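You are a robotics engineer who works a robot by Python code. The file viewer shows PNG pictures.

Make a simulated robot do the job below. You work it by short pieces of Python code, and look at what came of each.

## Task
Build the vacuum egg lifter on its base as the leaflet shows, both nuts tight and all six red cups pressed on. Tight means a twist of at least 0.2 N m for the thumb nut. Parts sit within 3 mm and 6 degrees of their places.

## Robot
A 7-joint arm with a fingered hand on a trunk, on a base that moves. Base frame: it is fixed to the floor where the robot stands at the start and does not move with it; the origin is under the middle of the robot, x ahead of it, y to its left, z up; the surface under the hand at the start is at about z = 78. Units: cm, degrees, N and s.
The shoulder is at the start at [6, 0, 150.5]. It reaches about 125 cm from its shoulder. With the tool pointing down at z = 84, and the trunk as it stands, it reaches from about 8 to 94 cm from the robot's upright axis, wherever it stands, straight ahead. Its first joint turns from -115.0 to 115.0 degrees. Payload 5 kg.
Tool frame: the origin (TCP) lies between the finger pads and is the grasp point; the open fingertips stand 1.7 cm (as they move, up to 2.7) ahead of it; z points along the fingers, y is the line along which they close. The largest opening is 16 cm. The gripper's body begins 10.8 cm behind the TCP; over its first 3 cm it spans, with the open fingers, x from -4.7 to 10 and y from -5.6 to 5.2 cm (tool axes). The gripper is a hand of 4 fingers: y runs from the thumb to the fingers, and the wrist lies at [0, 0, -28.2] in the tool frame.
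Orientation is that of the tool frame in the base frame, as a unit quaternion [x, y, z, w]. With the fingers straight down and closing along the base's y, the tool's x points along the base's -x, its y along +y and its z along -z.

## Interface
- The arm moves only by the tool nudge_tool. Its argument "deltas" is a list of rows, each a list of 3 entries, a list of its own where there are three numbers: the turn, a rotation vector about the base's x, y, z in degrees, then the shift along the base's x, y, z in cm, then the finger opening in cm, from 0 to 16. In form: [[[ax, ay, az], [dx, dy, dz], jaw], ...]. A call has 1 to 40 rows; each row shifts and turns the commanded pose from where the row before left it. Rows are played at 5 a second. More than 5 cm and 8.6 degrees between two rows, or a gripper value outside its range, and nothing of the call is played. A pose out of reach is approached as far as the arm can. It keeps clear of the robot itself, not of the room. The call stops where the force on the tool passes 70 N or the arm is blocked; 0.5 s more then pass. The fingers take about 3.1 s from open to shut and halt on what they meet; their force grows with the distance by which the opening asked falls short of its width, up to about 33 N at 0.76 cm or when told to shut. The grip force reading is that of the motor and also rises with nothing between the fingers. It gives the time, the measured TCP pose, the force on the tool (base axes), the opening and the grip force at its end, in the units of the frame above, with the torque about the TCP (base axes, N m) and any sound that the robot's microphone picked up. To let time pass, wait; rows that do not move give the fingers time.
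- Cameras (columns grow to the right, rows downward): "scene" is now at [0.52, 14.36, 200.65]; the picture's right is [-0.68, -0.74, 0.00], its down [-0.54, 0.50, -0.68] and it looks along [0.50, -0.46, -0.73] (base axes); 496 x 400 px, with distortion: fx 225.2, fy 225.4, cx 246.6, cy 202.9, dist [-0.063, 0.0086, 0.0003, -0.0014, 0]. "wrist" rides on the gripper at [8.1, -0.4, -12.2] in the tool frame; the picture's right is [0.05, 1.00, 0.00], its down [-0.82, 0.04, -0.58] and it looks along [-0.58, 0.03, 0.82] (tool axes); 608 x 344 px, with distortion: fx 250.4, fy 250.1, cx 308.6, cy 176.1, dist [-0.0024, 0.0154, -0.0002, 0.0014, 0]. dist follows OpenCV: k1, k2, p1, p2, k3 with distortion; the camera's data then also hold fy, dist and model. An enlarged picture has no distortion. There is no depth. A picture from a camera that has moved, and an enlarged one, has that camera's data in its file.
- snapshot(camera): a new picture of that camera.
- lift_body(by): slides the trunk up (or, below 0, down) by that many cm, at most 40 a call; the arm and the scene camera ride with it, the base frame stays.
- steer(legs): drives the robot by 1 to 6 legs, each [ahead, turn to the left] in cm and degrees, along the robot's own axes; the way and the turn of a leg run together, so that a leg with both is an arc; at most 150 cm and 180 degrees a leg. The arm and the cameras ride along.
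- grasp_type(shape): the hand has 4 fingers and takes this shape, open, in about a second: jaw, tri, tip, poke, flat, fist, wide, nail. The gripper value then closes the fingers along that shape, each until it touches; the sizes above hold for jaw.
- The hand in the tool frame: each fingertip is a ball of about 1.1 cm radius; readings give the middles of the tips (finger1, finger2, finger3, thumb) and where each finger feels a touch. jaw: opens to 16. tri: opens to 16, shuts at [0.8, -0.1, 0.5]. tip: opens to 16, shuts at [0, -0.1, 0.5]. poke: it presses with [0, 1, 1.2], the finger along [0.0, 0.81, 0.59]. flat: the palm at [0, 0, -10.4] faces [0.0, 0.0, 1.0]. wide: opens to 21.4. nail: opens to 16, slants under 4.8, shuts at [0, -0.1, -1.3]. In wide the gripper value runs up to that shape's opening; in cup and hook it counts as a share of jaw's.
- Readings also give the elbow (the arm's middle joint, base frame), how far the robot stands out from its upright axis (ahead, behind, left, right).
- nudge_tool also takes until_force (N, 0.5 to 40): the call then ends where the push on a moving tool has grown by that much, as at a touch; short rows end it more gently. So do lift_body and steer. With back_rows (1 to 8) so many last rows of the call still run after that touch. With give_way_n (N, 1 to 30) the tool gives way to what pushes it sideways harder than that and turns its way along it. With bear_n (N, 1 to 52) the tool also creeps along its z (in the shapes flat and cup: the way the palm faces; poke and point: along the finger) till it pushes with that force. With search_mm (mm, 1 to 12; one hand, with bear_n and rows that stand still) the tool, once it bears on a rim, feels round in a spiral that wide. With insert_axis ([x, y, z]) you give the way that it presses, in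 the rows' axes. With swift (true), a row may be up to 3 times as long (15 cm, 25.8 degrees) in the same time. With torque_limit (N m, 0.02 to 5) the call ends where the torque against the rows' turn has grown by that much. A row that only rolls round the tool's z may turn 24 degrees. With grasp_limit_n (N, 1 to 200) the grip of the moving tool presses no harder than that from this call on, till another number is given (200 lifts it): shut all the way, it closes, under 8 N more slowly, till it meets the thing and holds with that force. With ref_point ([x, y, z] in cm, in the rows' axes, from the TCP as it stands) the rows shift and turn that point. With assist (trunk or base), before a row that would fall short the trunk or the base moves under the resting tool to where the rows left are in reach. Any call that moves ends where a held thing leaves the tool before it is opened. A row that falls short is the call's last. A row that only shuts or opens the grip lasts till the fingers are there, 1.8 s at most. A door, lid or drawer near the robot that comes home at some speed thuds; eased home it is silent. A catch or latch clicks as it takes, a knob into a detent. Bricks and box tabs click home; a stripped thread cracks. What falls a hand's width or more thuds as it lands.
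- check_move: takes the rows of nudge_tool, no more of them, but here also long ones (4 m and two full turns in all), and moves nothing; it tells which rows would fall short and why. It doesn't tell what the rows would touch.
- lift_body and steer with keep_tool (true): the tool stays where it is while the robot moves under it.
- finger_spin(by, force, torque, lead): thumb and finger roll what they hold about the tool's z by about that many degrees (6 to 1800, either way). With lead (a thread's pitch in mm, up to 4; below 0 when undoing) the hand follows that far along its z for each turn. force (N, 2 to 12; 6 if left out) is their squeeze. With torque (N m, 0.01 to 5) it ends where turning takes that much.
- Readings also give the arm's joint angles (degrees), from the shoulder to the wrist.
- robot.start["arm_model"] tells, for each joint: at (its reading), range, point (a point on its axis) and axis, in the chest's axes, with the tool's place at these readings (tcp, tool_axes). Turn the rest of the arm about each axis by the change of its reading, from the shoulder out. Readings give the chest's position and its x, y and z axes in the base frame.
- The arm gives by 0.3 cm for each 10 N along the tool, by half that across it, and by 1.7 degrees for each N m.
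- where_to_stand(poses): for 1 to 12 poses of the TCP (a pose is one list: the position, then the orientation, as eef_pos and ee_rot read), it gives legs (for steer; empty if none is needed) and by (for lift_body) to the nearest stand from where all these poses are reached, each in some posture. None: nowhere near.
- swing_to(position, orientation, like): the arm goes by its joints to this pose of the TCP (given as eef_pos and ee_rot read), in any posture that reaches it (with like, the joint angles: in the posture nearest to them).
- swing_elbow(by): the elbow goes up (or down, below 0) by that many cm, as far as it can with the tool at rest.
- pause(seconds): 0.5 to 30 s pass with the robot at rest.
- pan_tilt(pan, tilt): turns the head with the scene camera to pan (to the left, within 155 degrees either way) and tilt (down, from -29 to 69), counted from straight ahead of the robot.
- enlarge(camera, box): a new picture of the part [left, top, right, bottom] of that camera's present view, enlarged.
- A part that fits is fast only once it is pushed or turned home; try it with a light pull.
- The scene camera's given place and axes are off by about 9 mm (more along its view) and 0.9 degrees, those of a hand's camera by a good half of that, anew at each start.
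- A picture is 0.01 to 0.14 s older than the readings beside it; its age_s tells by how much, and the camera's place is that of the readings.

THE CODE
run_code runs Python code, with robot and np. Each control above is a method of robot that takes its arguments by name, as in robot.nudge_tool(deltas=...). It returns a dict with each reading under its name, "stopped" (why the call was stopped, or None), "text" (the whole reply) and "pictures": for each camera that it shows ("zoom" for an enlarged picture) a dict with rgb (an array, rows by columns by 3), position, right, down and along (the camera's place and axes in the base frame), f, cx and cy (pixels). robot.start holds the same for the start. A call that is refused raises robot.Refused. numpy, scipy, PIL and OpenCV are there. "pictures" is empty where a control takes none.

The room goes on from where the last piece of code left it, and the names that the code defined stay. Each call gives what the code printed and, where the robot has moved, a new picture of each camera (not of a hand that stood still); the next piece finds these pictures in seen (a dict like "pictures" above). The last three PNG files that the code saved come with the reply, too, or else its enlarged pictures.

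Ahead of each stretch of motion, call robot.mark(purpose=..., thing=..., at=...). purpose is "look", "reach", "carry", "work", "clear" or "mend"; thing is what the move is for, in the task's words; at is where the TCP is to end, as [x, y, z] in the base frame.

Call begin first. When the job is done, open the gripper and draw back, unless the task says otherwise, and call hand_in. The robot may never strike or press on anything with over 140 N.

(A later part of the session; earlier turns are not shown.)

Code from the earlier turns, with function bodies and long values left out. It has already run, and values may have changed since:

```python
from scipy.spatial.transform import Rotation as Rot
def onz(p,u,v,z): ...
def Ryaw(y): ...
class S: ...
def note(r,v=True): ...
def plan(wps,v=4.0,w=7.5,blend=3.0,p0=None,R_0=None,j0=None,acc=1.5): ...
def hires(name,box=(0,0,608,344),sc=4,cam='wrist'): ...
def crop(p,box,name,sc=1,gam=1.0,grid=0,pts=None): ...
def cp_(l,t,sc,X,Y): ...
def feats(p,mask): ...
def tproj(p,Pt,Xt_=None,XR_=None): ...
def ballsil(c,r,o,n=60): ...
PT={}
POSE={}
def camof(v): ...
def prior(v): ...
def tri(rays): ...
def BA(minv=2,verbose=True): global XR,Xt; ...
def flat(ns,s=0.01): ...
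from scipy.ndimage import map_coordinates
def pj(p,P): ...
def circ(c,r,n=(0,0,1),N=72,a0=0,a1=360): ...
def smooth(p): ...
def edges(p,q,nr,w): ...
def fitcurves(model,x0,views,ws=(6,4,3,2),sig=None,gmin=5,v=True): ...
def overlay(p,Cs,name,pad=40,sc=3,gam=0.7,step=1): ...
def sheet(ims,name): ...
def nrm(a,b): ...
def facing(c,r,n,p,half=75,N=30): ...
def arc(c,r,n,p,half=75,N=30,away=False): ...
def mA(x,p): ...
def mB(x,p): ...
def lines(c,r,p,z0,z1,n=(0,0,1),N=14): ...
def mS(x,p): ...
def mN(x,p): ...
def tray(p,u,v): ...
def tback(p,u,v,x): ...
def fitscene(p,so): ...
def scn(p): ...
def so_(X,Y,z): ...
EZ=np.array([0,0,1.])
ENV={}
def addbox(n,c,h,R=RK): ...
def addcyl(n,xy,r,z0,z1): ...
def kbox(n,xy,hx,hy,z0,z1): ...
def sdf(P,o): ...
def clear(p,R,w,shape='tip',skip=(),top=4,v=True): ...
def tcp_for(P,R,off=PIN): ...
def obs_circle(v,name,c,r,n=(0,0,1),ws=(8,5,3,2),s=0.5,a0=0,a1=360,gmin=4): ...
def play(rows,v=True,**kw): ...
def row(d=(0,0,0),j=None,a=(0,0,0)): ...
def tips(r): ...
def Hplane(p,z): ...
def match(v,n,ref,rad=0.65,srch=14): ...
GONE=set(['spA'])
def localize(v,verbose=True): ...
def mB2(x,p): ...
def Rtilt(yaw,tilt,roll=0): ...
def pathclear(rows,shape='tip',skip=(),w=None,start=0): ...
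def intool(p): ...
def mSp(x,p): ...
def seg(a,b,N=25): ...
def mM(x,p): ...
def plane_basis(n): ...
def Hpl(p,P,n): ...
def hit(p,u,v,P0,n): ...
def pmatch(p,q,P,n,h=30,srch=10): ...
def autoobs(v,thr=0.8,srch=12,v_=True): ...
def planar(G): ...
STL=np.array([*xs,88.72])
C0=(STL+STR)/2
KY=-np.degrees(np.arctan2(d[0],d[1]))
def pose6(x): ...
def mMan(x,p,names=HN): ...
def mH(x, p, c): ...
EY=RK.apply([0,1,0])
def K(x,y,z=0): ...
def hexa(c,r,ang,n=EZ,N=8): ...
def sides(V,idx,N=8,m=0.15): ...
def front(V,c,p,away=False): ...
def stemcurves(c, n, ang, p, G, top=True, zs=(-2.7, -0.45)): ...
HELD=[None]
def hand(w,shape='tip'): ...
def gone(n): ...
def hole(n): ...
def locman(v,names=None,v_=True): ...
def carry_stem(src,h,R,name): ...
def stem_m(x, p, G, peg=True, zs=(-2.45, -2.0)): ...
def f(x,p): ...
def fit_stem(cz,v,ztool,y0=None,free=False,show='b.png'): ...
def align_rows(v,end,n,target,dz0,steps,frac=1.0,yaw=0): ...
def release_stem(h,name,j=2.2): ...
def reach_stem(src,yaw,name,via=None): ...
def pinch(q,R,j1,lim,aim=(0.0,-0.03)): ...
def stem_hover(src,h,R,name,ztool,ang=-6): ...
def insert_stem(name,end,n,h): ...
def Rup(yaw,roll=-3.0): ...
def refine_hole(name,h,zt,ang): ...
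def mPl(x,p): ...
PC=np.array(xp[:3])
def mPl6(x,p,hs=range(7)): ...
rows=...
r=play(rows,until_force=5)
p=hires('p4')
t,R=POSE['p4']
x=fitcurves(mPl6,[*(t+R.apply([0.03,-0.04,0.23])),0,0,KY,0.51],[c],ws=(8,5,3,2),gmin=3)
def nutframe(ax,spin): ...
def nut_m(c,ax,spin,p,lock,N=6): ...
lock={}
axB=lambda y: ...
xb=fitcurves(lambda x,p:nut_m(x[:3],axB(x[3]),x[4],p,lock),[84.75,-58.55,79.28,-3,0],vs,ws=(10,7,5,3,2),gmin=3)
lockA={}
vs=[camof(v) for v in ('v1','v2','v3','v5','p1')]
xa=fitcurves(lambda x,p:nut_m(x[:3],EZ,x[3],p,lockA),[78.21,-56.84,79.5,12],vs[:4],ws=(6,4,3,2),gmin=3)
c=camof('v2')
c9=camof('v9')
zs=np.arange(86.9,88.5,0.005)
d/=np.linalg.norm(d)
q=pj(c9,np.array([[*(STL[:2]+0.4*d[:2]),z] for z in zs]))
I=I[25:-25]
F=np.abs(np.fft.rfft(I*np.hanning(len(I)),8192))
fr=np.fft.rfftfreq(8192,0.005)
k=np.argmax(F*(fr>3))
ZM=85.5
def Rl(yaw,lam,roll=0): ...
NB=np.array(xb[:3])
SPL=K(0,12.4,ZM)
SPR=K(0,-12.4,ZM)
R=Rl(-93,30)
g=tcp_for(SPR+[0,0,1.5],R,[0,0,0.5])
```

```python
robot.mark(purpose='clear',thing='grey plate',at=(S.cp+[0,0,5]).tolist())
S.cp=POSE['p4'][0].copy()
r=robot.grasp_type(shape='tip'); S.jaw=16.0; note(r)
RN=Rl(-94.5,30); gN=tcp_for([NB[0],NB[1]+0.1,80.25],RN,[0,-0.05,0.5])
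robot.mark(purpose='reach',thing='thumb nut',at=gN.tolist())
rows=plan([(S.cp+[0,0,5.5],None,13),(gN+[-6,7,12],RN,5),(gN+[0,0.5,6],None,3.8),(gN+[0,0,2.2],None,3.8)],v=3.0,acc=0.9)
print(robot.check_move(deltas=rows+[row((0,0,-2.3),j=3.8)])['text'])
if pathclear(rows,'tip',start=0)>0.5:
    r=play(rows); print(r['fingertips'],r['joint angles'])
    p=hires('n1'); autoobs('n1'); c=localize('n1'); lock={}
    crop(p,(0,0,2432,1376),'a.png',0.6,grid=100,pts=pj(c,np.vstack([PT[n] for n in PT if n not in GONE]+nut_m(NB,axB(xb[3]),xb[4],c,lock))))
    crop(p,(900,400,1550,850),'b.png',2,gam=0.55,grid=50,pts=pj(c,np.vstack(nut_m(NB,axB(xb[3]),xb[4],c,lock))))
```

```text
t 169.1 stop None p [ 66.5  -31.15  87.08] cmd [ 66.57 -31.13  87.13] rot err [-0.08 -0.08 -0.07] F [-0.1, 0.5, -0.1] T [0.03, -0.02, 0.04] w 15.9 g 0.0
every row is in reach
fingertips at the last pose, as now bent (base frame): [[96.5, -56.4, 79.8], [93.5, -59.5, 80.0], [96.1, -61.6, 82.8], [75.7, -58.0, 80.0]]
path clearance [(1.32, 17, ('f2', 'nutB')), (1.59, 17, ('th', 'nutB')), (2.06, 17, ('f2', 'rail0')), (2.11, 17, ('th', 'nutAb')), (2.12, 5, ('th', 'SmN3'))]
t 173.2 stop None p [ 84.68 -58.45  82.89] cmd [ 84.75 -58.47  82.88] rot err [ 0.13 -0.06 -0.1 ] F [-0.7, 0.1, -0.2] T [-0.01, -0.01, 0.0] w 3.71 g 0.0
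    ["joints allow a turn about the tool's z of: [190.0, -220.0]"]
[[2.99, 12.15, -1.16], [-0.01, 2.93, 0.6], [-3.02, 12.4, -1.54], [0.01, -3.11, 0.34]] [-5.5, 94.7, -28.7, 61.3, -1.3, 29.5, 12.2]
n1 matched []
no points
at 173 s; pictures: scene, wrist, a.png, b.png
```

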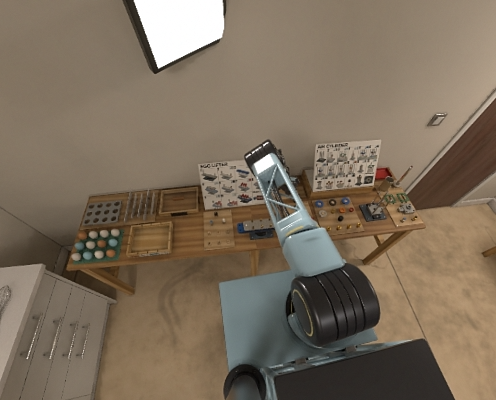

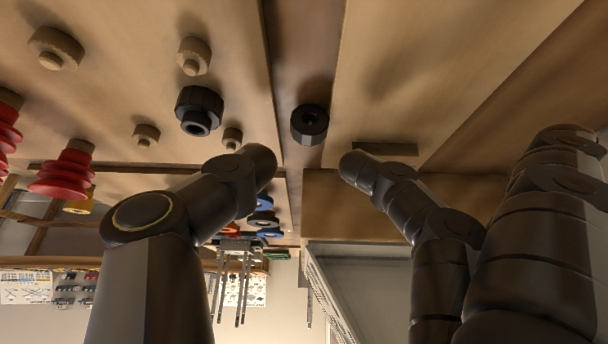

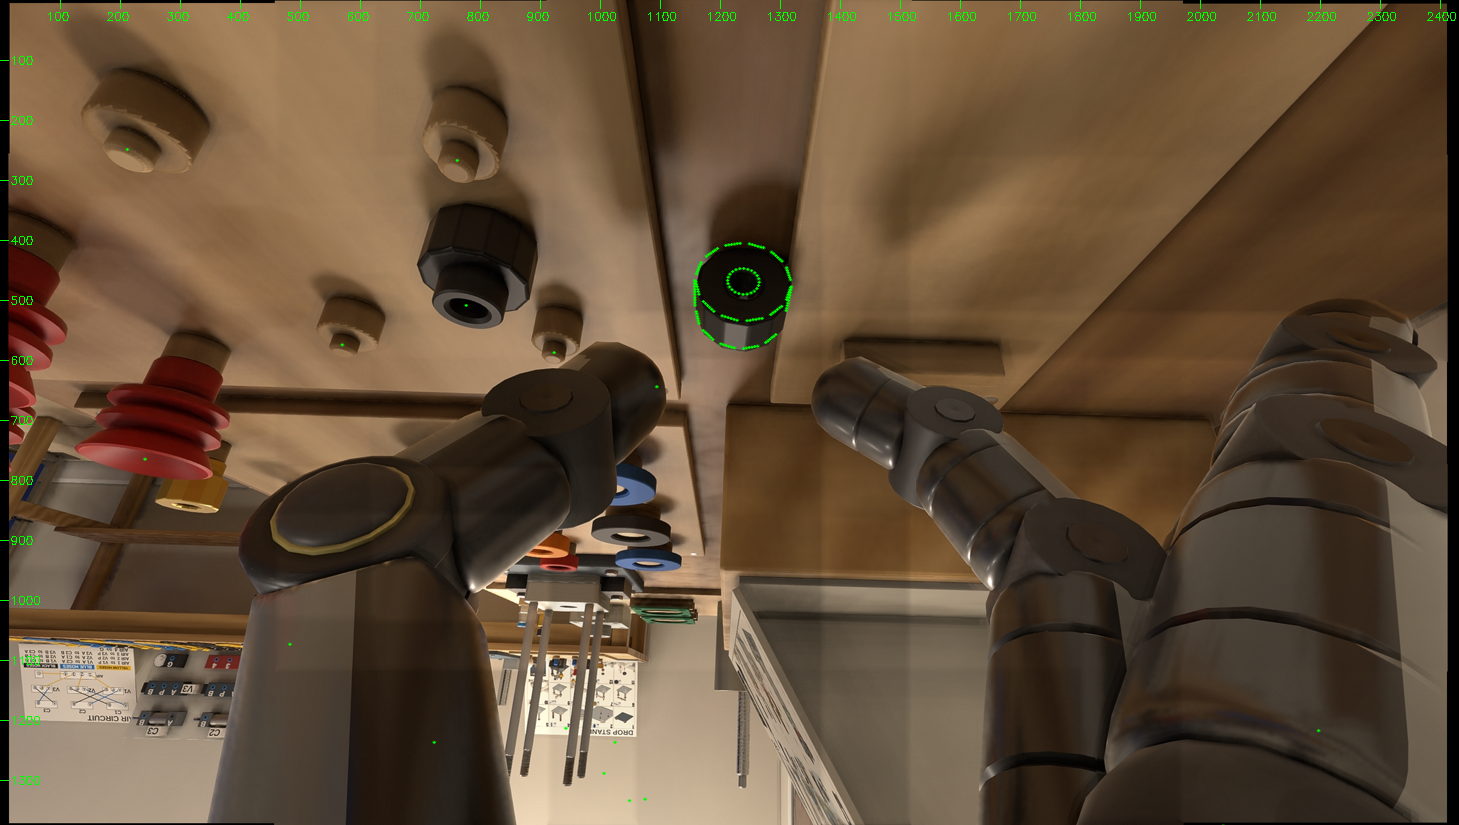

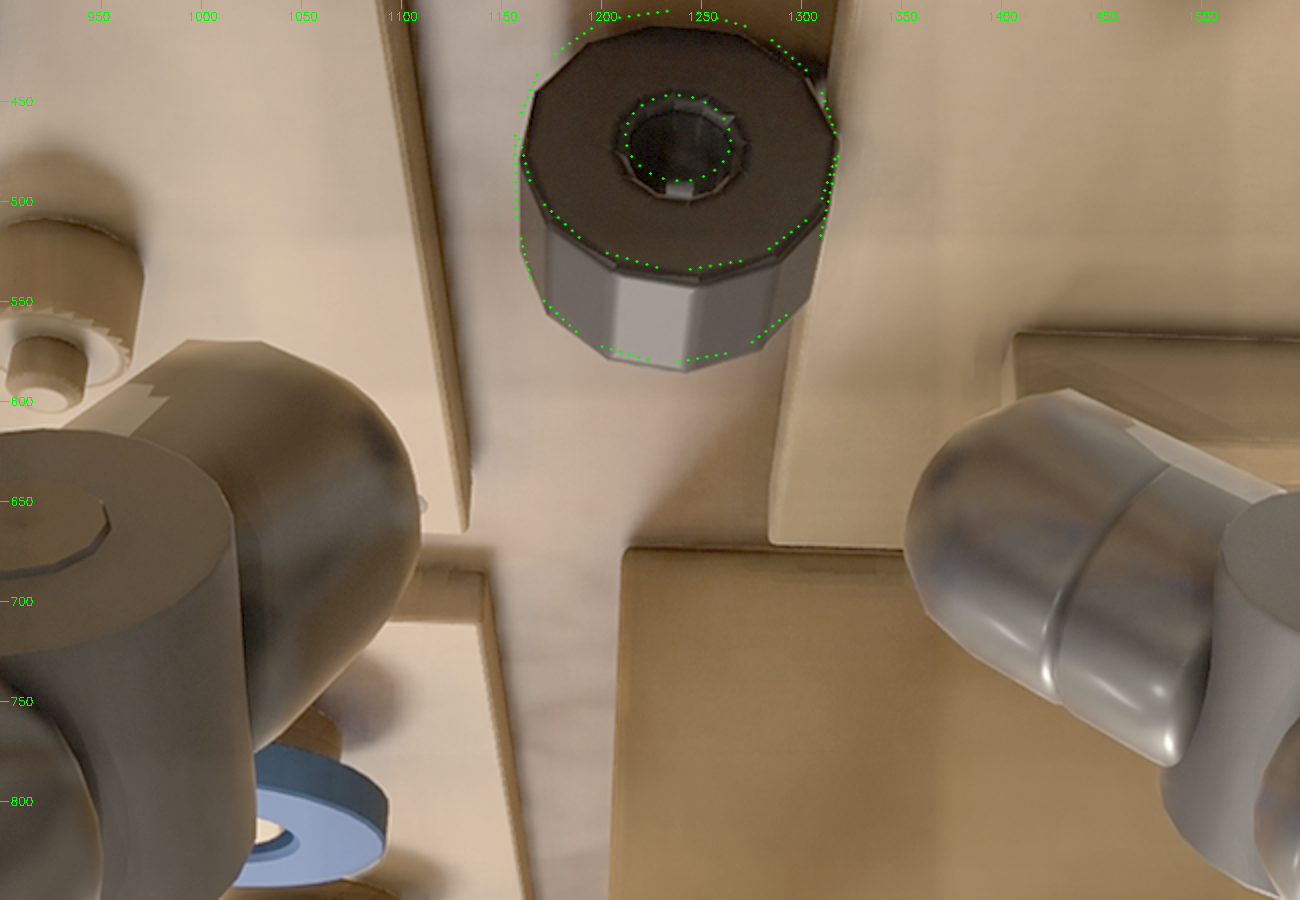

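```python
rows=[row((0,-0.05,-0.8)),row((0,-0.03,-0.7)),row((0,0,-0.4)),row((0,0,-0.2))]+[row((0,0,-0.1))]*6
r=play(rows,until_force=2.5); tips(r); print(r['fingertips'])
p=hires('n2',(220,100,400,230),6); crop(p,(0,0,1080,780),'a.png',1.2,gam=0.55)
```

```text
t 175.1 stop stopped in row 6: the force on the tool changed by as much as was asked; the commanded pose now lies on the row's line, as far along as the tool got p [ 84.74 -58.5   80.86] cmd [ 84.74 -58.5   80.86] rot err [ 0.24 -0.01 -0.2 ] F [-0.2, -0.9, 1.5] T [-0.01, 0.04, -0.01] w 3.77 g 0.0
    ['touch: [-, -, -, [0.75, -3.46, 1.98]]', "joints allow a turn about the tool's z of: [180.0, -220.0]", "stopped in row 6: the force on the tool changed by as much as was asked; the commanded pose now lies on the row's line, as far along as the tool got"]
tips [-0.01, 2.93, 0.6] [0.01, -3.11, 0.34] touch [None, None, None, [0.75, -3.46, 1.98]]
[[3.05, 12.36, -1.25], [-0.01, 2.93, 0.6], [-3.02, 12.4, -1.54], [0.01, -3.11, 0.34]]
at 175 s; pictures: scene, wrist, a.png
```

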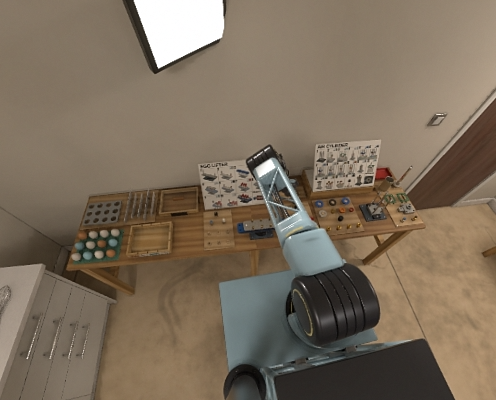

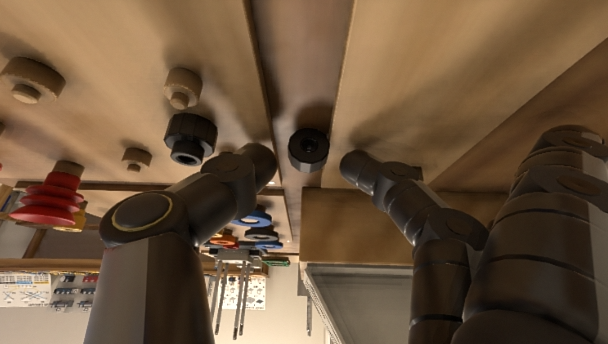

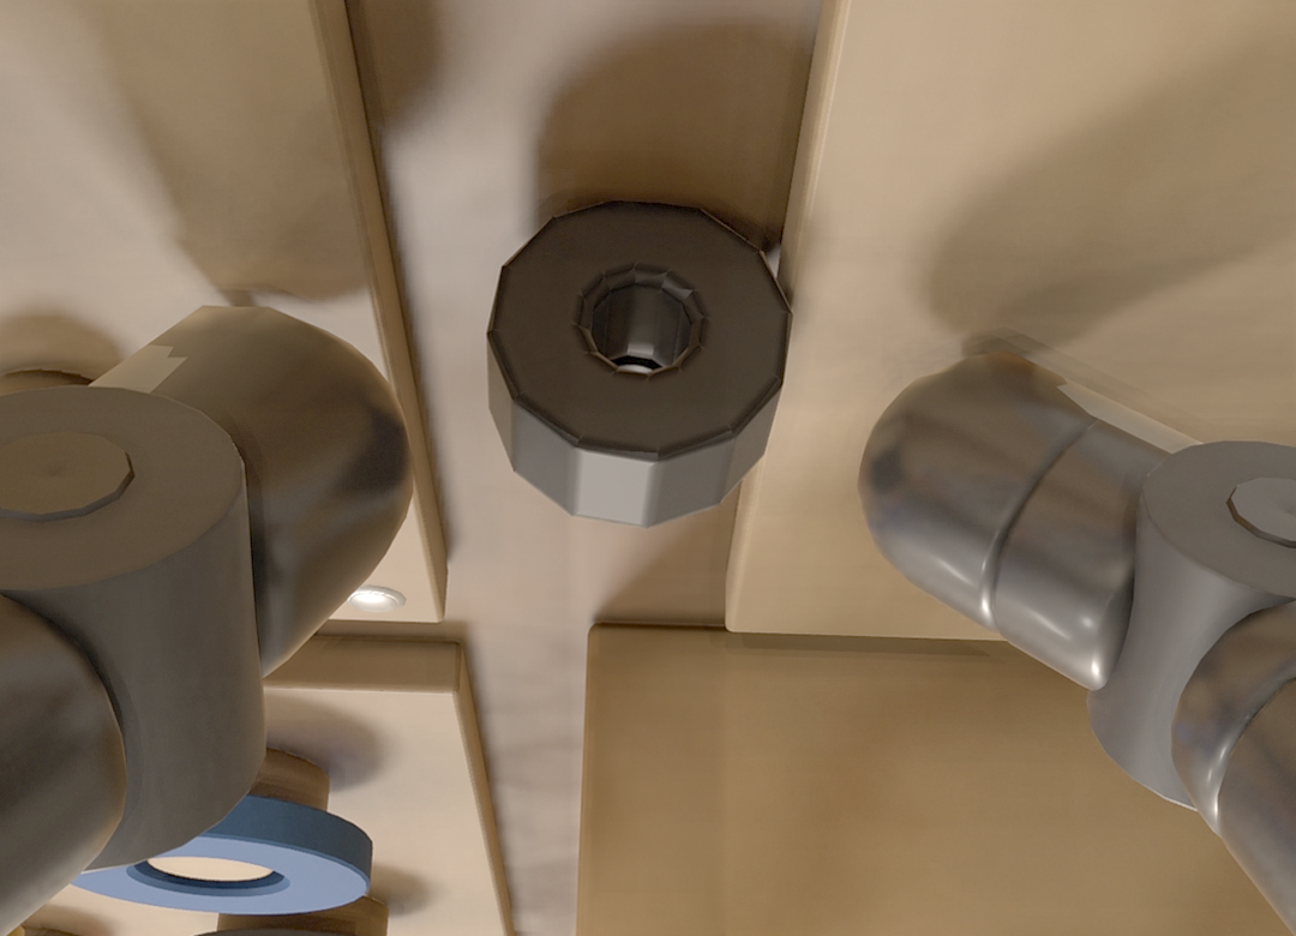

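```python
r=play([row((0,0,0),j=3.0),row(j=1.4)],grasp_limit_n=6); tips(r); print(r['fingertips'])
p=hires('n3',(220,100,400,230),6); a=crop(p,(250,100,850,600),None,1.1,gam=0.55)
t=r.get('touch')
if t and t[1] and t[3]:
    robot.mark(purpose='carry',thing='thumb nut',at=(SPR+[0,0,2]).tolist())
    r=play([row((0,0,0.3)),row((0,0,0.5)),row((0,0,0.5)),row((0,0,0.2))]); tips(r); print(r['fingertips'])
    p=hires('n4',(220,100,400,230),6); sheet([a,crop(p,(250,100,850,600),None,1.1,gam=0.55)],'a.png')
else: sheet([a],'a.png')
```

```text
t 176.8 stop None p [ 84.75 -58.51  80.86] cmd [ 84.74 -58.5   80.86] rot err [ 0.23 -0.17 -0.16] F [-0.4, -0.3, 1.8] T [0.0, -0.01, 0.01] w 1.82 g 3.3
    ['mean force: [-0.07, -0.17, 1.01]', 'touch: [-, [0.34, 0.96, 1.02], -, [0.38, -1.4, 1.02]]', "joints allow a turn about the tool's z of: [180.0, -220.0]"]
tips [-0.03, 1.69, 0.62] [0.01, -2.2, 0.41] touch [None, [0.34, 0.96, 1.02], None, [0.38, -1.4, 1.02]]
[[3.06, 11.56, -0.82], [-0.03, 1.69, 0.62], [-3.02, 11.66, -0.75], [0.01, -2.2, 0.41]]
t 178.0 stop stopped in row 4: the held thing left the tool; the commanded pose is now the measured one p [ 84.63 -58.68  81.64] cmd [ 84.63 -58.68  81.64] rot err [ 0.23 -0.17 -0.16] F [0.0, 0.4, 0.3] T [0.01, -0.01, 0.03] w 1.39 g 0.1
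    ["joints allow a turn about the tool's z of: [190.0, -220.0]", 'stopped in row 4: the held thing left the tool; the commanded pose is now the measured one']
tips [-0.03, 1.69, 0.62] [-0.02, -2.03, 0.47] touch None
[[2.97, 12.39, -1.41], [-0.03, 1.69, 0.62], [-3.01, 12.27, -1.31], [-0.02, -2.03, 0.47]]
at 178 s; pictures: scene, wrist, a.png
```

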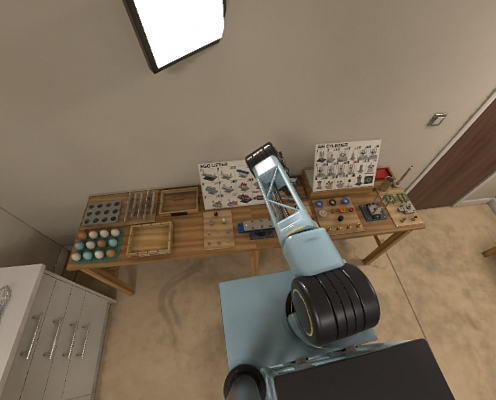

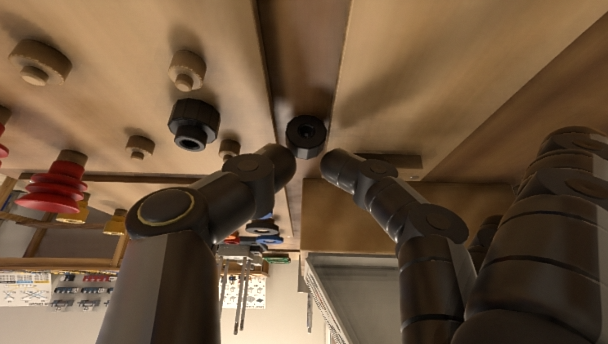

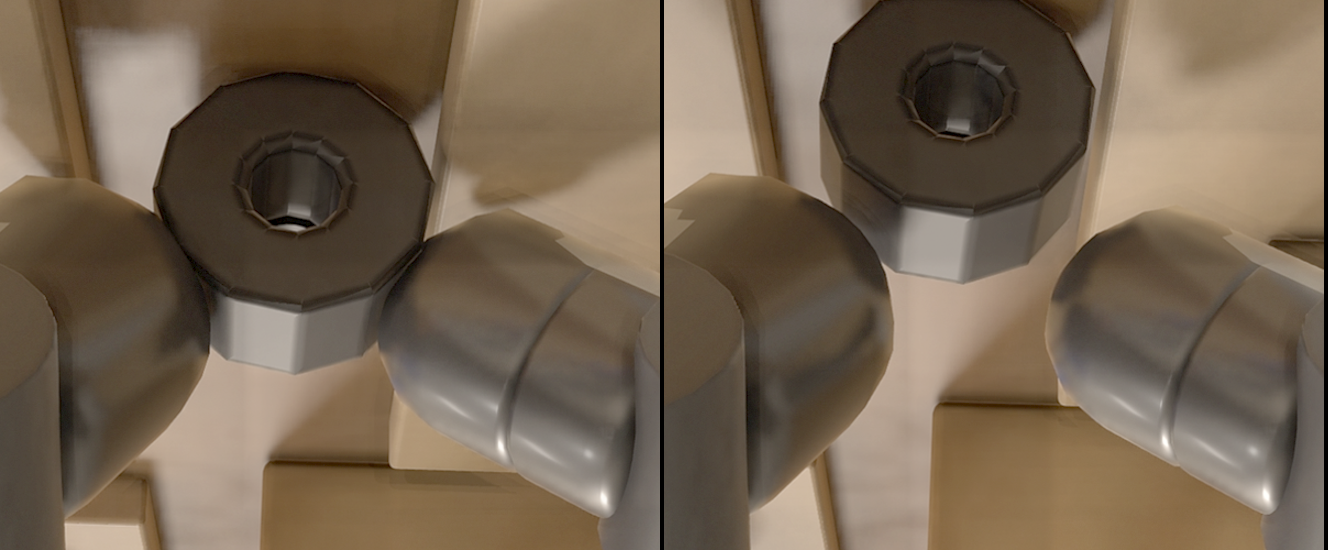

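```python
RE=Ryaw(-5); NBc=NB+0.4*axB(-5)+[-0.1,0,0]; gE=tcp_for([NBc[0],NBc[1],79.5],RE,[0,-0.05,0.5])
robot.mark(purpose='mend',thing='thumb nut',at=gE.tolist())
S.cp=np.array([84.7,-58.58,81.7])
clear(gE,RE,3.6,'tip',skip=('nutB','table'),top=7)
rows=plan([(S.cp+[0,0,2.6],None,3.0),(gE+[0,0,5],RE,3.6),(gE+[0,0,2.9],None,3.6)],v=3,acc=1.0,blend=1.2)
if pathclear(rows,'tip',start=1)>0.3:
    r=play(rows); print(r['fingertips'],r['joint angles'])
    p=hires('n5'); autoobs('n5'); c=localize('n5'); lock={}
    x=fitcurves(lambda x,p:nut_m([x[0],x[1],79.27],axB(x[2]),x[3],p,lock),[NB[0]-0.1,NB[1],-5,-14],[c],ws=(12,8,5,3,2),gmin=3)
    crop(p,(900,350,1550,850),'b.png',2,gam=0.55,grid=50,pts=pj(c,np.vstack(nut_m([x[0],x[1],79.27],axB(x[2]),x[3],c,lock))))
```

```text
[(0.21, 'f2', 'pboard'), (0.32, 'th', 'pboard'), (0.35, 'f3', 'rail1'), (0.9, 'th', 'rboard'), (1.15, 'f2', 'rboard'), (1.45, 'f3', 'pboard'), (1.73, 'th', 'rail0')]
path clearance [(1.11, 16, ('f2', 'nutB')), (1.5, 1, ('th', 'nutB')), (2.19, 1, ('f2', 'rail0')), (2.58, 1, ('th', 'nutAb')), (2.61, 7, ('f1', 'rail1'))]
t 181.9 stop None p [ 84.54 -59.26  82.74] cmd [ 84.55 -59.16  82.9 ] rot err [ 0.01  0.23 -0.16] F [0.5, 0.0, -0.1] T [-0.03, -0.01, -0.01] w 3.38 g 0.2
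    ["joints allow a turn about the tool's z of: [310.0, -100.0]"]
[[3.06, 12.46, -1.45], [-0.01, 2.78, 0.52], [-3.08, 12.19, -1.29], [-0.05, -3.01, 0.37]] [31.4, 90.3, 19.2, 59.2, -34.4, 35.8, -87.3]
n5 matched []
no points
fit [84.465, -58.726, -6.218, 8.37] med 0.42
at 182 s; pictures: scene, wrist, b.png
```

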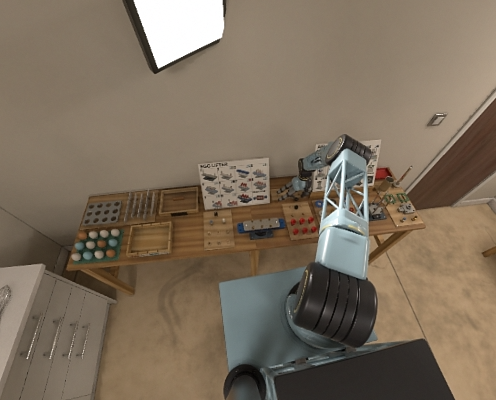

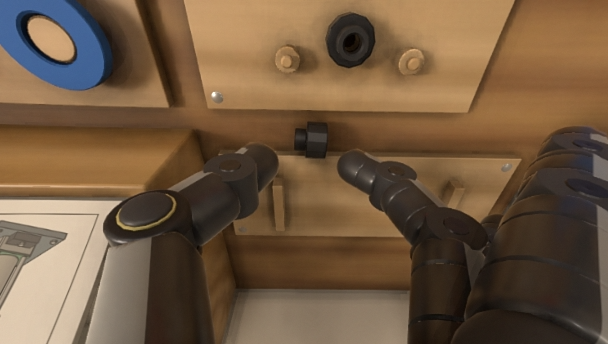

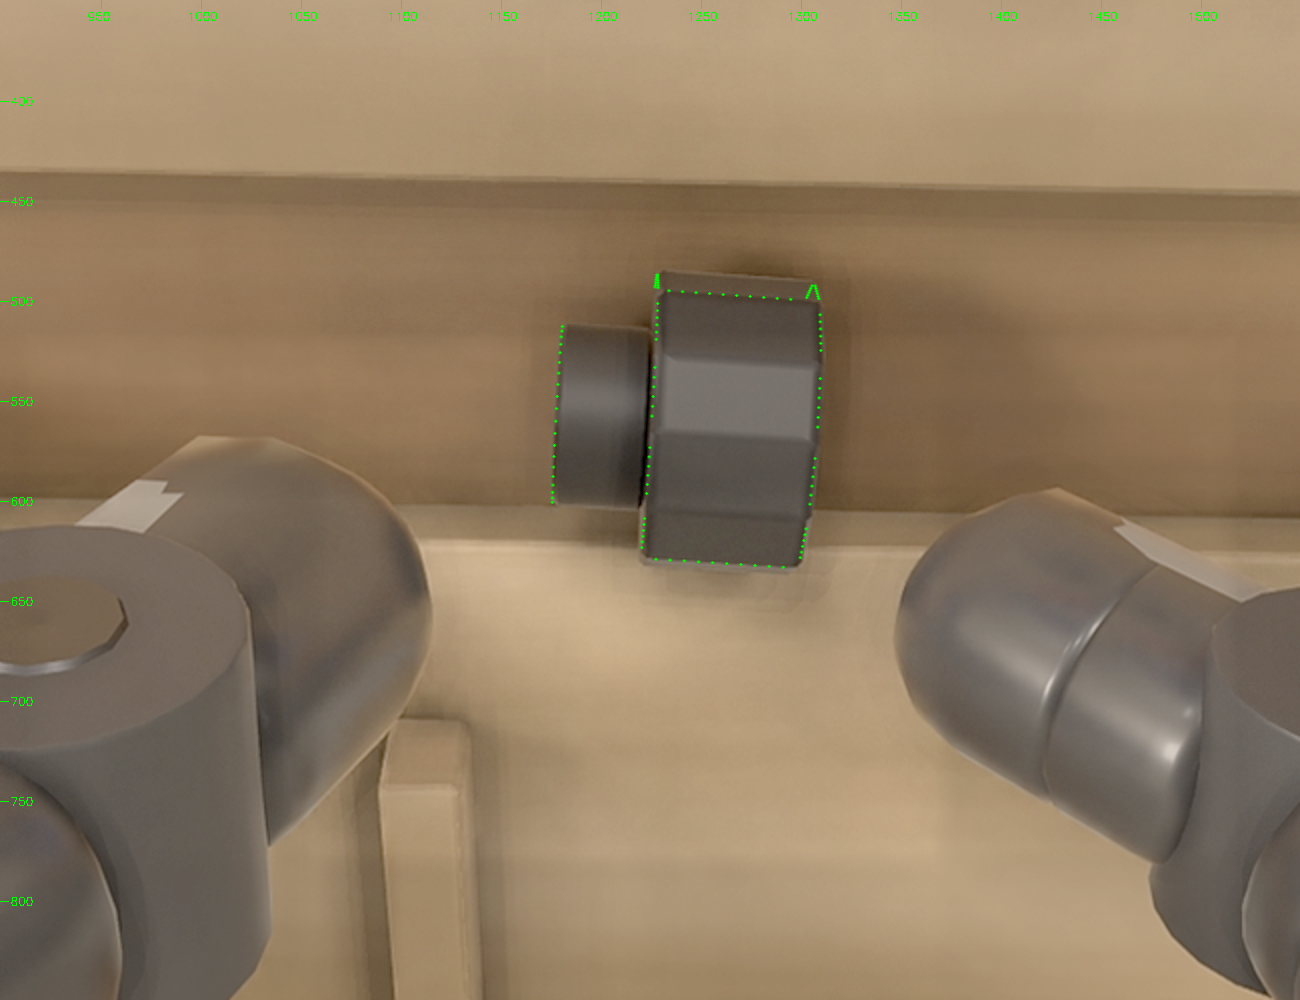

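```python
t,R=POSE['n5']; S.cp=t.copy(); ctr=np.array([x[0]-0.04,x[1],79.27])+0.4*axB(x[2]); d=tcp_for(ctr,RE,[0,-0.03,0])-t; print(d)
rows=[row((d[0]*.6,d[1]*.6,-0.7)),row((d[0]*.4,d[1]*.4,-0.8)),row((0,0,-0.7)),row((0,0,-0.35))]+[row((0,0,-0.1))]*5
r=play(rows,until_force=2.5); tips(r); print(r['fingertips'])
p=hires('n6',(220,100,400,230),6); crop(p,(0,0,1080,780),'a.png',1.2,gam=0.55,pts=pj(intool(p),seg([0,-1.7,0.73],[0,1.7,0.73],18)))
```

```text
[-0.17  0.13 -3.53]
t 184.6 stop stopped in row 9: the force on the tool changed by as much as was asked; the commanded pose now lies on the row's line, as far along as the tool got p [ 84.34 -59.19  79.86] cmd [ 84.34 -59.19  79.86] rot err [-0.1   0.23 -0.27] F [-0.7, -0.4, 0.6] T [-0.04, 0.05, 0.0] w 3.38 g 0.1
    ['touch: [-, -, -, [-0.35, -3.42, 1.85]]', "joints allow a turn about the tool's z of: [310.0, -90.0]", "stopped in row 9: the force on the tool changed by as much as was asked; the commanded pose now lies on the row's line, as far along as the tool got"]
tips [-0.01, 2.78, 0.52] [-0.05, -3.01, 0.37] touch [None, None, None, [-0.35, -3.42, 1.85]]
[[3.06, 12.46, -1.45], [-0.01, 2.78, 0.52], [-3.08, 12.19, -1.29], [-0.05, -3.01, 0.37]]
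at 185 s; pictures: scene, wrist, a.png
```

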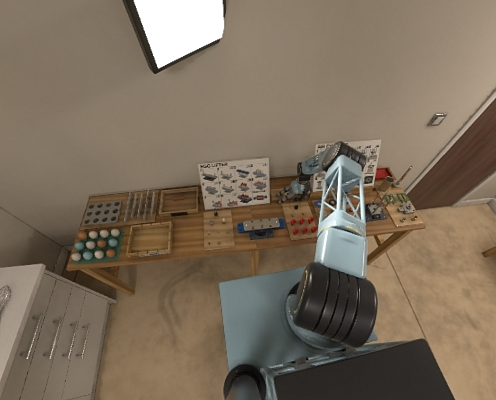

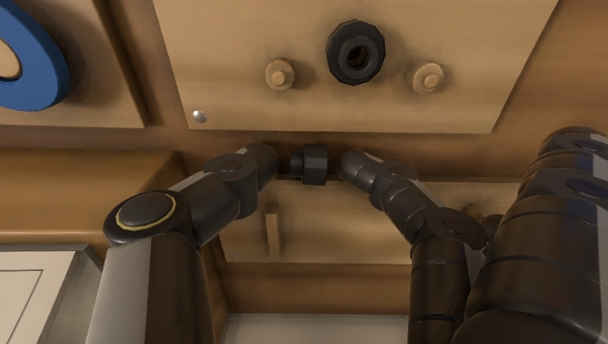

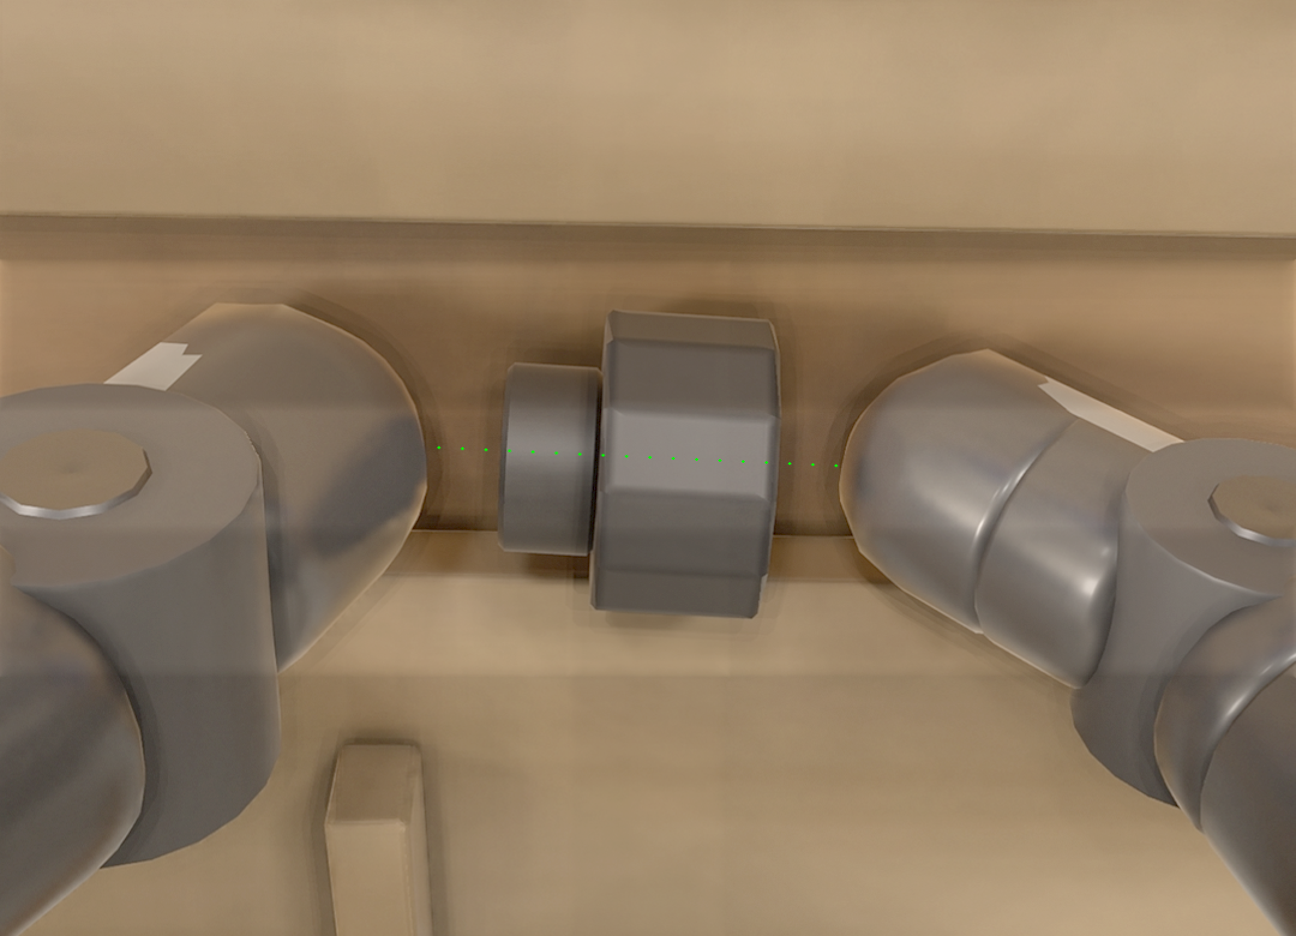

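```python
S.cp=np.array([84.37,-59.12,79.92]); del ENV['nutB']
RL_=Ryaw(15); LAY=np.array([87.65,-56.3,0]); gL=tcp_for(LAY+0.4*axB(15)+[0,0,78.8+1.3+0.55],RL_,[0,-0.05,0.55])
HELD[0]=np.array([(0,0.4,0.55,1.3),(0,-0.5,0.55,0.8)])
rows=plan([(S.cp+[0,0,3.0],None,0),(gL+[0,0,1.8],RL_,0),(gL,None,0)],v=1.5,acc=0.5,blend=1.2,j0=0)
pathclear(rows,'hold',w=2.2,start=3); clear(gL-[0,0,0.5],RL_,3.2,'hold',skip=('pboard',))
r=play([row((0,0,0.03),j=2.7),row(j=0)],grasp_limit_n=6); tips(r)
t=r.get('touch')
if t and t[1] and t[3]:
    r=play(rows); tips(r); print(r['fingertips'])
p=hires('n7',(220,100,400,230),6); crop(p,(0,0,1080,780),'a.png',1.2,gam=0.55,pts=pj(intool(p),seg([0,-1.7,0.55],[0,1.7,0.55],18)))
```

```text
path clearance [(0.09, 8, ('f3h', 'rail1')), (0.55, 8, ('held', 'pboard')), (0.75, 8, ('f2', 'pboard')), (0.8, 8, ('th', 'pboard')), (0.85, 8, ('f3h', 'pboard'))]
[(-0.15, 'f3h', 'rail1'), (0.37, 'f1h', 'rboard'), (0.46, 'th', 'rail0'), (0.85, 'held', 'table')]
t 185.9 stop None p [ 84.47 -59.14  80.09] cmd [ 84.37 -59.12  79.95] rot err [ 0.69 -0.03 -0.16] F [1.0, 1.7, 3.5] T [0.41, -0.15, 0.07] w 2.25 g 6.1
    ['touch: [-, [0.06, 0.99, 0.18], [-3.14, 11.47, 0.25], [0.03, -1.21, 0.26]]', "joints allow a turn about the tool's z of: [310.0, -90.0]"]
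tips [-0.04, 1.79, 0.49] [0.07, -2.3, 0.32] touch [None, [0.06, 0.99, 0.18], [-3.14, 11.47, 0.25], [0.03, -1.21, 0.26]]
t 188.2 stop None p [ 87.75 -56.51  81.34] cmd [ 87.74 -56.64  81.23] rot err [-0.13  0.1  -0.41] F [-0.5, -0.3, 0.0] T [-0.05, -0.02, 0.02] w 2.08 g 5.8
    ['touch: [-, [0.03, 0.99, 0.26], -, [-0.03, -1.16, 0.22]]', "joints allow a turn about the tool's z of: [320.0, -70.0]"]
tips [-0.04, 1.79, 0.49] [-0.01, -2.17, 0.33] touch [None, [0.03, 0.99, 0.26], None, [-0.03, -1.16, 0.22]]
[[2.98, 9.33, 0.41], [-0.04, 1.79, 0.49], [-2.95, 10.92, -0.15], [-0.01, -2.17, 0.33]]
at 188 s; pictures: scene, wrist, a.png
```

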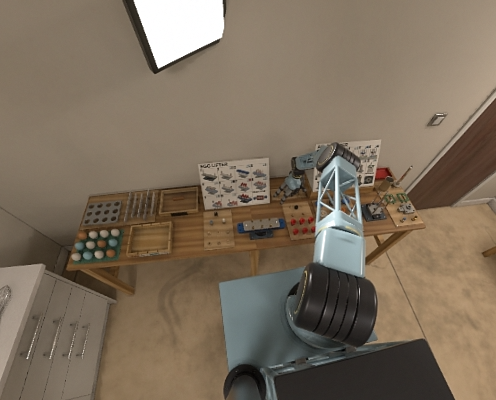

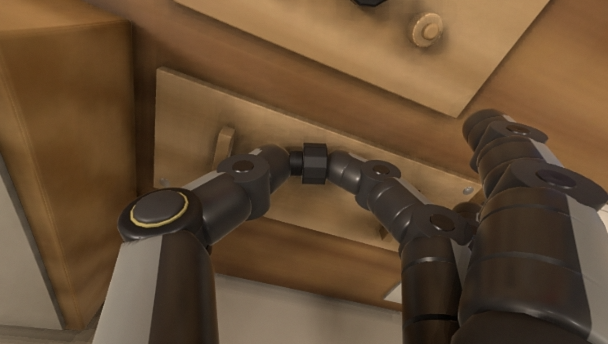

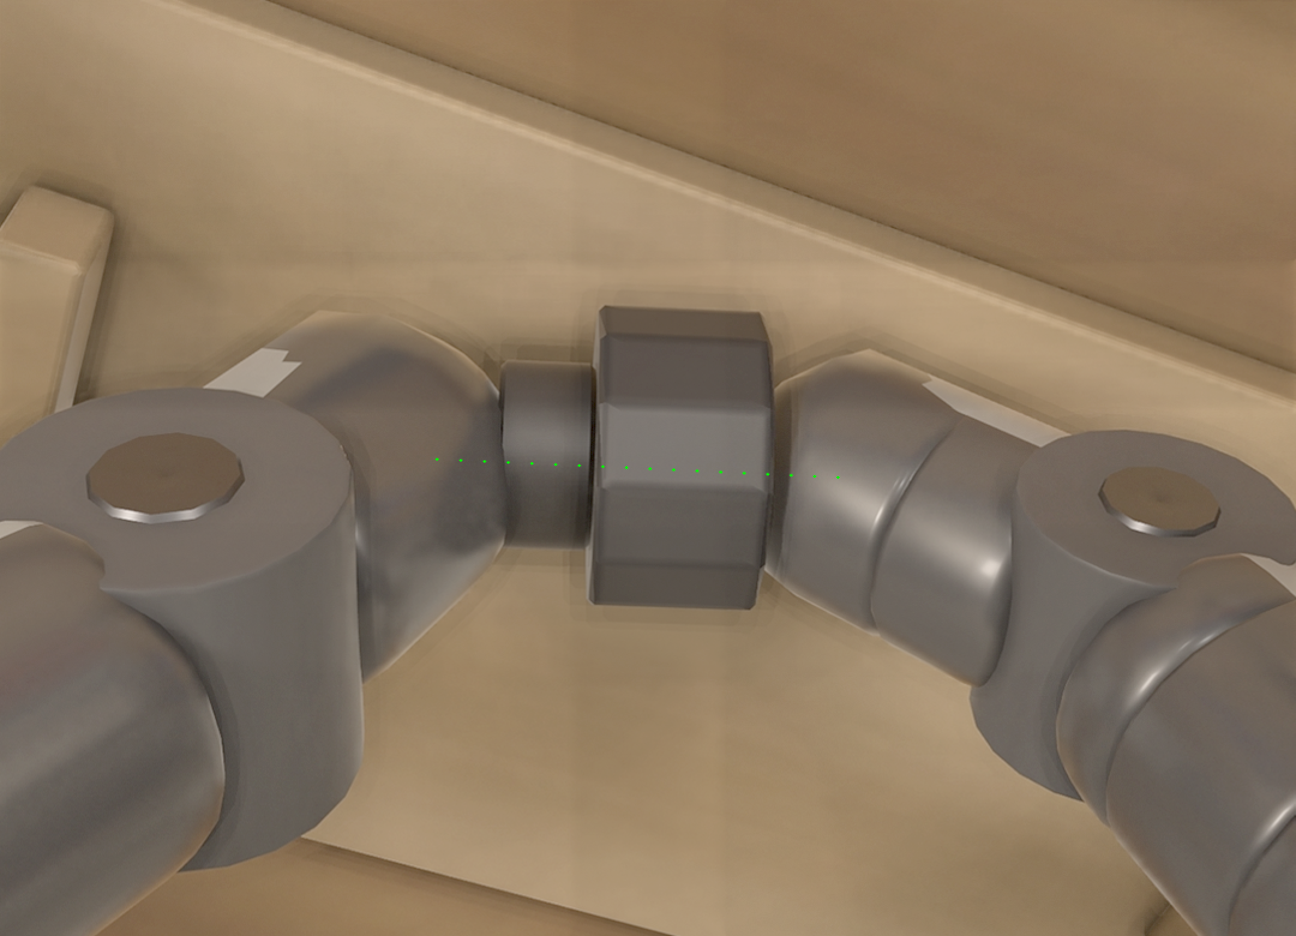

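```python
r=play([row((0,0,-0.2))]+[row((0,0,-0.08))]*6,until_force=2); tips(r)
robot.mark(purpose='clear',thing='thumb nut',at=S.cp.tolist())
r=play([row(j=2.5),row(j=3.5)]); tips(r); HELD[0]=None
p=hires('n8'); autoobs('n8'); c=localize('n8'); lock={}
x=fitcurves(lambda x,p:nut_m([x[0],x[1],80.08],axB(x[2]),x[3],p,lock),[LAY[0]-0.05,LAY[1],15,8],[c],ws=(14,10,6,3,2),gmin=3)
crop(p,(900,400,1550,900),'b.png',2,gam=0.55,grid=50,pts=pj(c,np.vstack(nut_m([x[0],x[1],80.08],axB(x[2]),x[3],c,lock))))
```

```text
t 190.6 stop stopped in row 7: the force on the tool changed by as much as was asked; the commanded pose now lies on the row's line, as far along as the tool got p [ 87.7  -56.66  80.52] cmd [ 87.7  -56.66  80.52] rot err [-0.13  0.1  -0.41] F [-0.7, -0.4, 0.9] T [0.01, -0.02, -0.02] w 2.04 g 5.8
    ['touch: [-, [0.0, 0.93, 0.11], -, [-0.01, -1.38, 0.32]]', "joints allow a turn about the tool's z of: [320.0, -70.0]", "stopped in row 7: the force on the tool changed by as much as was asked; the commanded pose now lies on the row's line, as far along as the tool got"]
tips [0.01, 1.69, 0.48] [-0.01, -2.17, 0.33] touch [None, [0.0, 0.93, 0.11], None, [-0.01, -1.38, 0.32]]
t 192.3 stop None p [ 87.7  -56.68  80.52] cmd [ 87.7  -56.66  80.52] rot err [-0.13  0.1  -0.41] F [-0.4, -0.5, 0.0] T [-0.01, 0.0, -0.03] w 3.74 g 5.7
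    ['mean force: [-0.05, 0.17, 1.23]', 'touch: [-, -, -, [-0.23, -3.58, 1.86]]', "joints allow a turn about the tool's z of: [320.0, -70.0]"]
tips [0.01, 2.73, 0.64] [0.02, -3.19, 0.34] touch [None, None, None, [-0.23, -3.58, 1.86]]
n8 matched []
no points
fit [87.583, -56.368, 14.628, 3.705] med 0.3
at 192 s; pictures: scene, wrist, b.png
```

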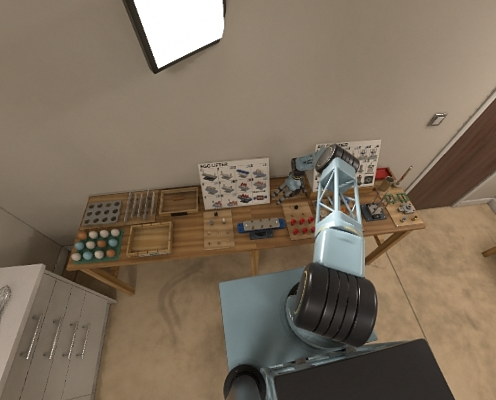

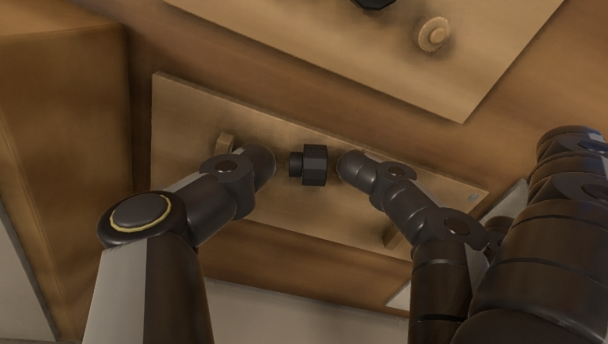

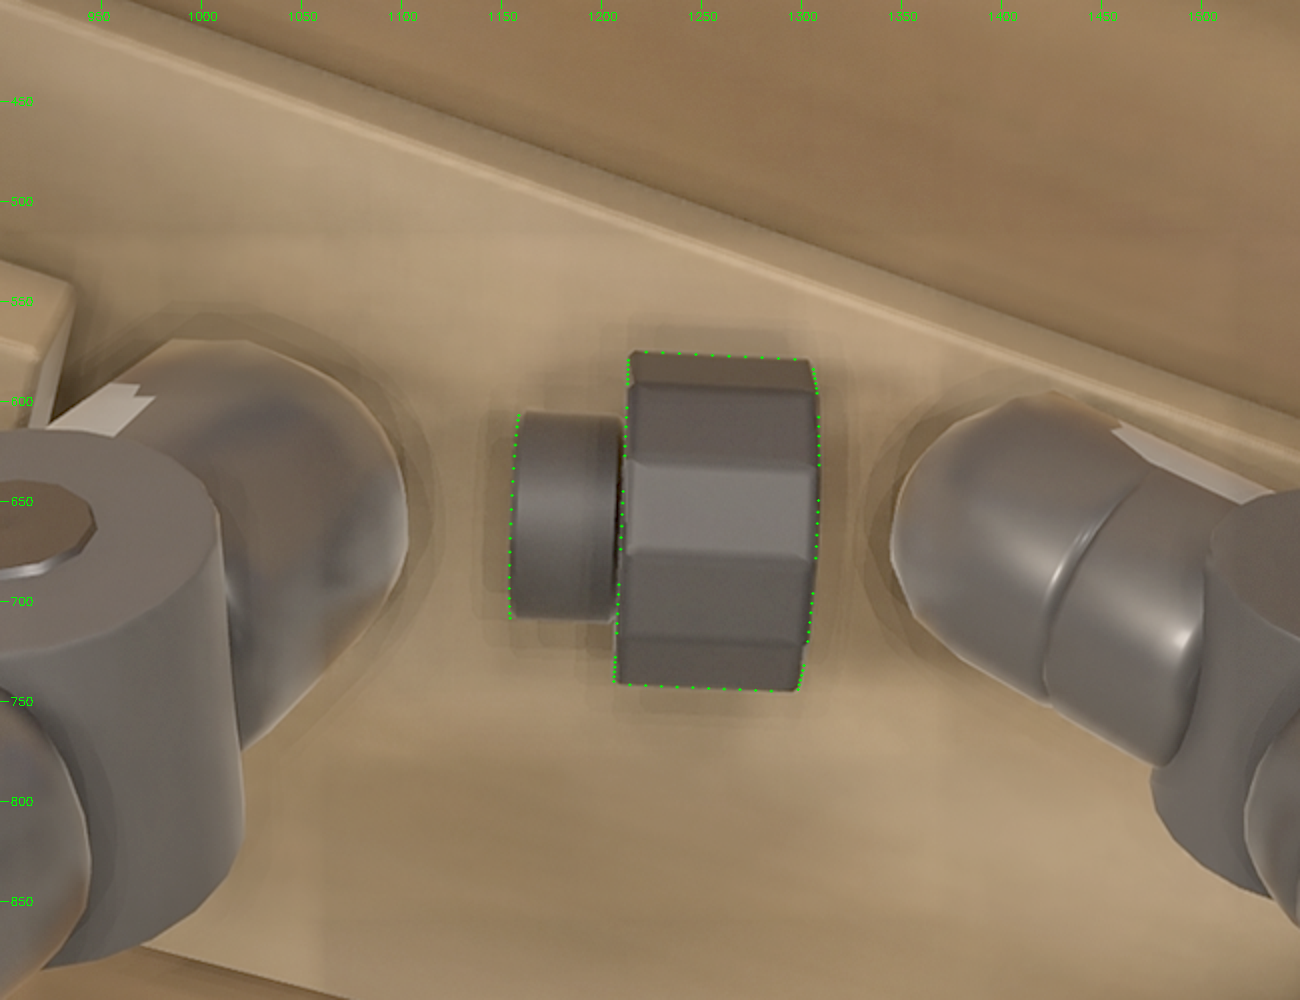

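```python
NB2=np.array([x[0],x[1],80.08]); yB=x[2]; S.cp=POSE['n8'][0].copy(); print(S.cp)
addbox('nutB',NB2+0.4*axB(yB),[1.28,1.1,1.28],Rot.from_euler('z',yB,degrees=True))
RN=Rl(yB-90,30); gN=tcp_for(NB2-0.2*axB(yB)+[0,0,0.12],RN,[0,-0.03,0.5])
robot.mark(purpose='reach',thing='thumb nut',at=gN.tolist())
clear(gN,RN,3.8,'tip',skip=('nutB',),top=7); clear(gN,RN,2.6,'hold',skip=('nutB',),top=7)
rows=plan([(S.cp+[0,0,3.8],None,3.7),(gN+[0,0,4.2],RN,3.8),(gN+[0,0,1.6],None,3.8)],v=3,acc=1.0,blend=1.0)
print(robot.check_move(deltas=rows+[row((0,0,-1.7),j=3.8)])['text'])
if pathclear(rows,'tip',start=1,skip=('pboard',))>0.25:
    r=play(rows); print(r['fingertips'],r['joint angles'])
    p=hires('n9'); POSE['n9']=prior('n9'); c=camof('n9'); lock={}
    crop(p,(900,350,1550,850),'b.png',2,gam=0.55,grid=50,pts=pj(c,np.vstack(nut_m(NB2,axB(yB),x[3],c,lock))))
```

```text
[ 87.7  -56.66  80.53]
[(0.26, 'f2', 'pboard'), (0.8, 'th', 'pboard'), (1.06, 'f2', 'table'), (1.09, 'th', 'table'), (1.2, 'f1', 'table'), (1.21, 'th', 'rboard'), (1.75, 'f1', 'rail1')]
[(-0.57, 'f1h', 'pboard'), (-0.36, 'f1h', 'table'), (0.26, 'f2', 'pboard'), (0.47, 'th', 'pboard'), (0.54, 'f1h', 'rail1'), (1.06, 'f2', 'table'), (1.09, 'th', 'table')]
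every row is in reach
fingertips at the last pose, as now bent (base frame): [[98.6, -49.6, 80.4], [90.2, -55.5, 80.1], [100.0, -54.6, 83.4], [84.4, -56.9, 80.3]]
path clearance [(0.63, 1, ('th', 'nutB')), (0.74, 17, ('f2', 'nutB')), (1.0, 1, ('th', 'rail0')), (1.1, 7, ('f1', 'leaflet')), (1.35, 3, ('f3', 'leaflet'))]
t 196.4 stop None p [ 87.48 -55.9   82.5 ] cmd [ 87.5  -55.93  82.23] rot err [ 0.28 -0.12 -0.12] F [0.0, 0.1, -0.8] T [-0.02, 0.02, 0.01] w 3.69 g 0.3
    ["joints allow a turn about the tool's z of: [210.0, -210.0]"]
[[3.05, 12.55, -1.5], [0.1, 3.01, 0.58], [-3.04, 12.44, -1.53], [-0.07, -3.07, 0.37]] [-8.2, 93.9, -28.9, 65.8, -2.6, 17.5, -1.2]
at 196 s; pictures: scene, wrist, b.png
```

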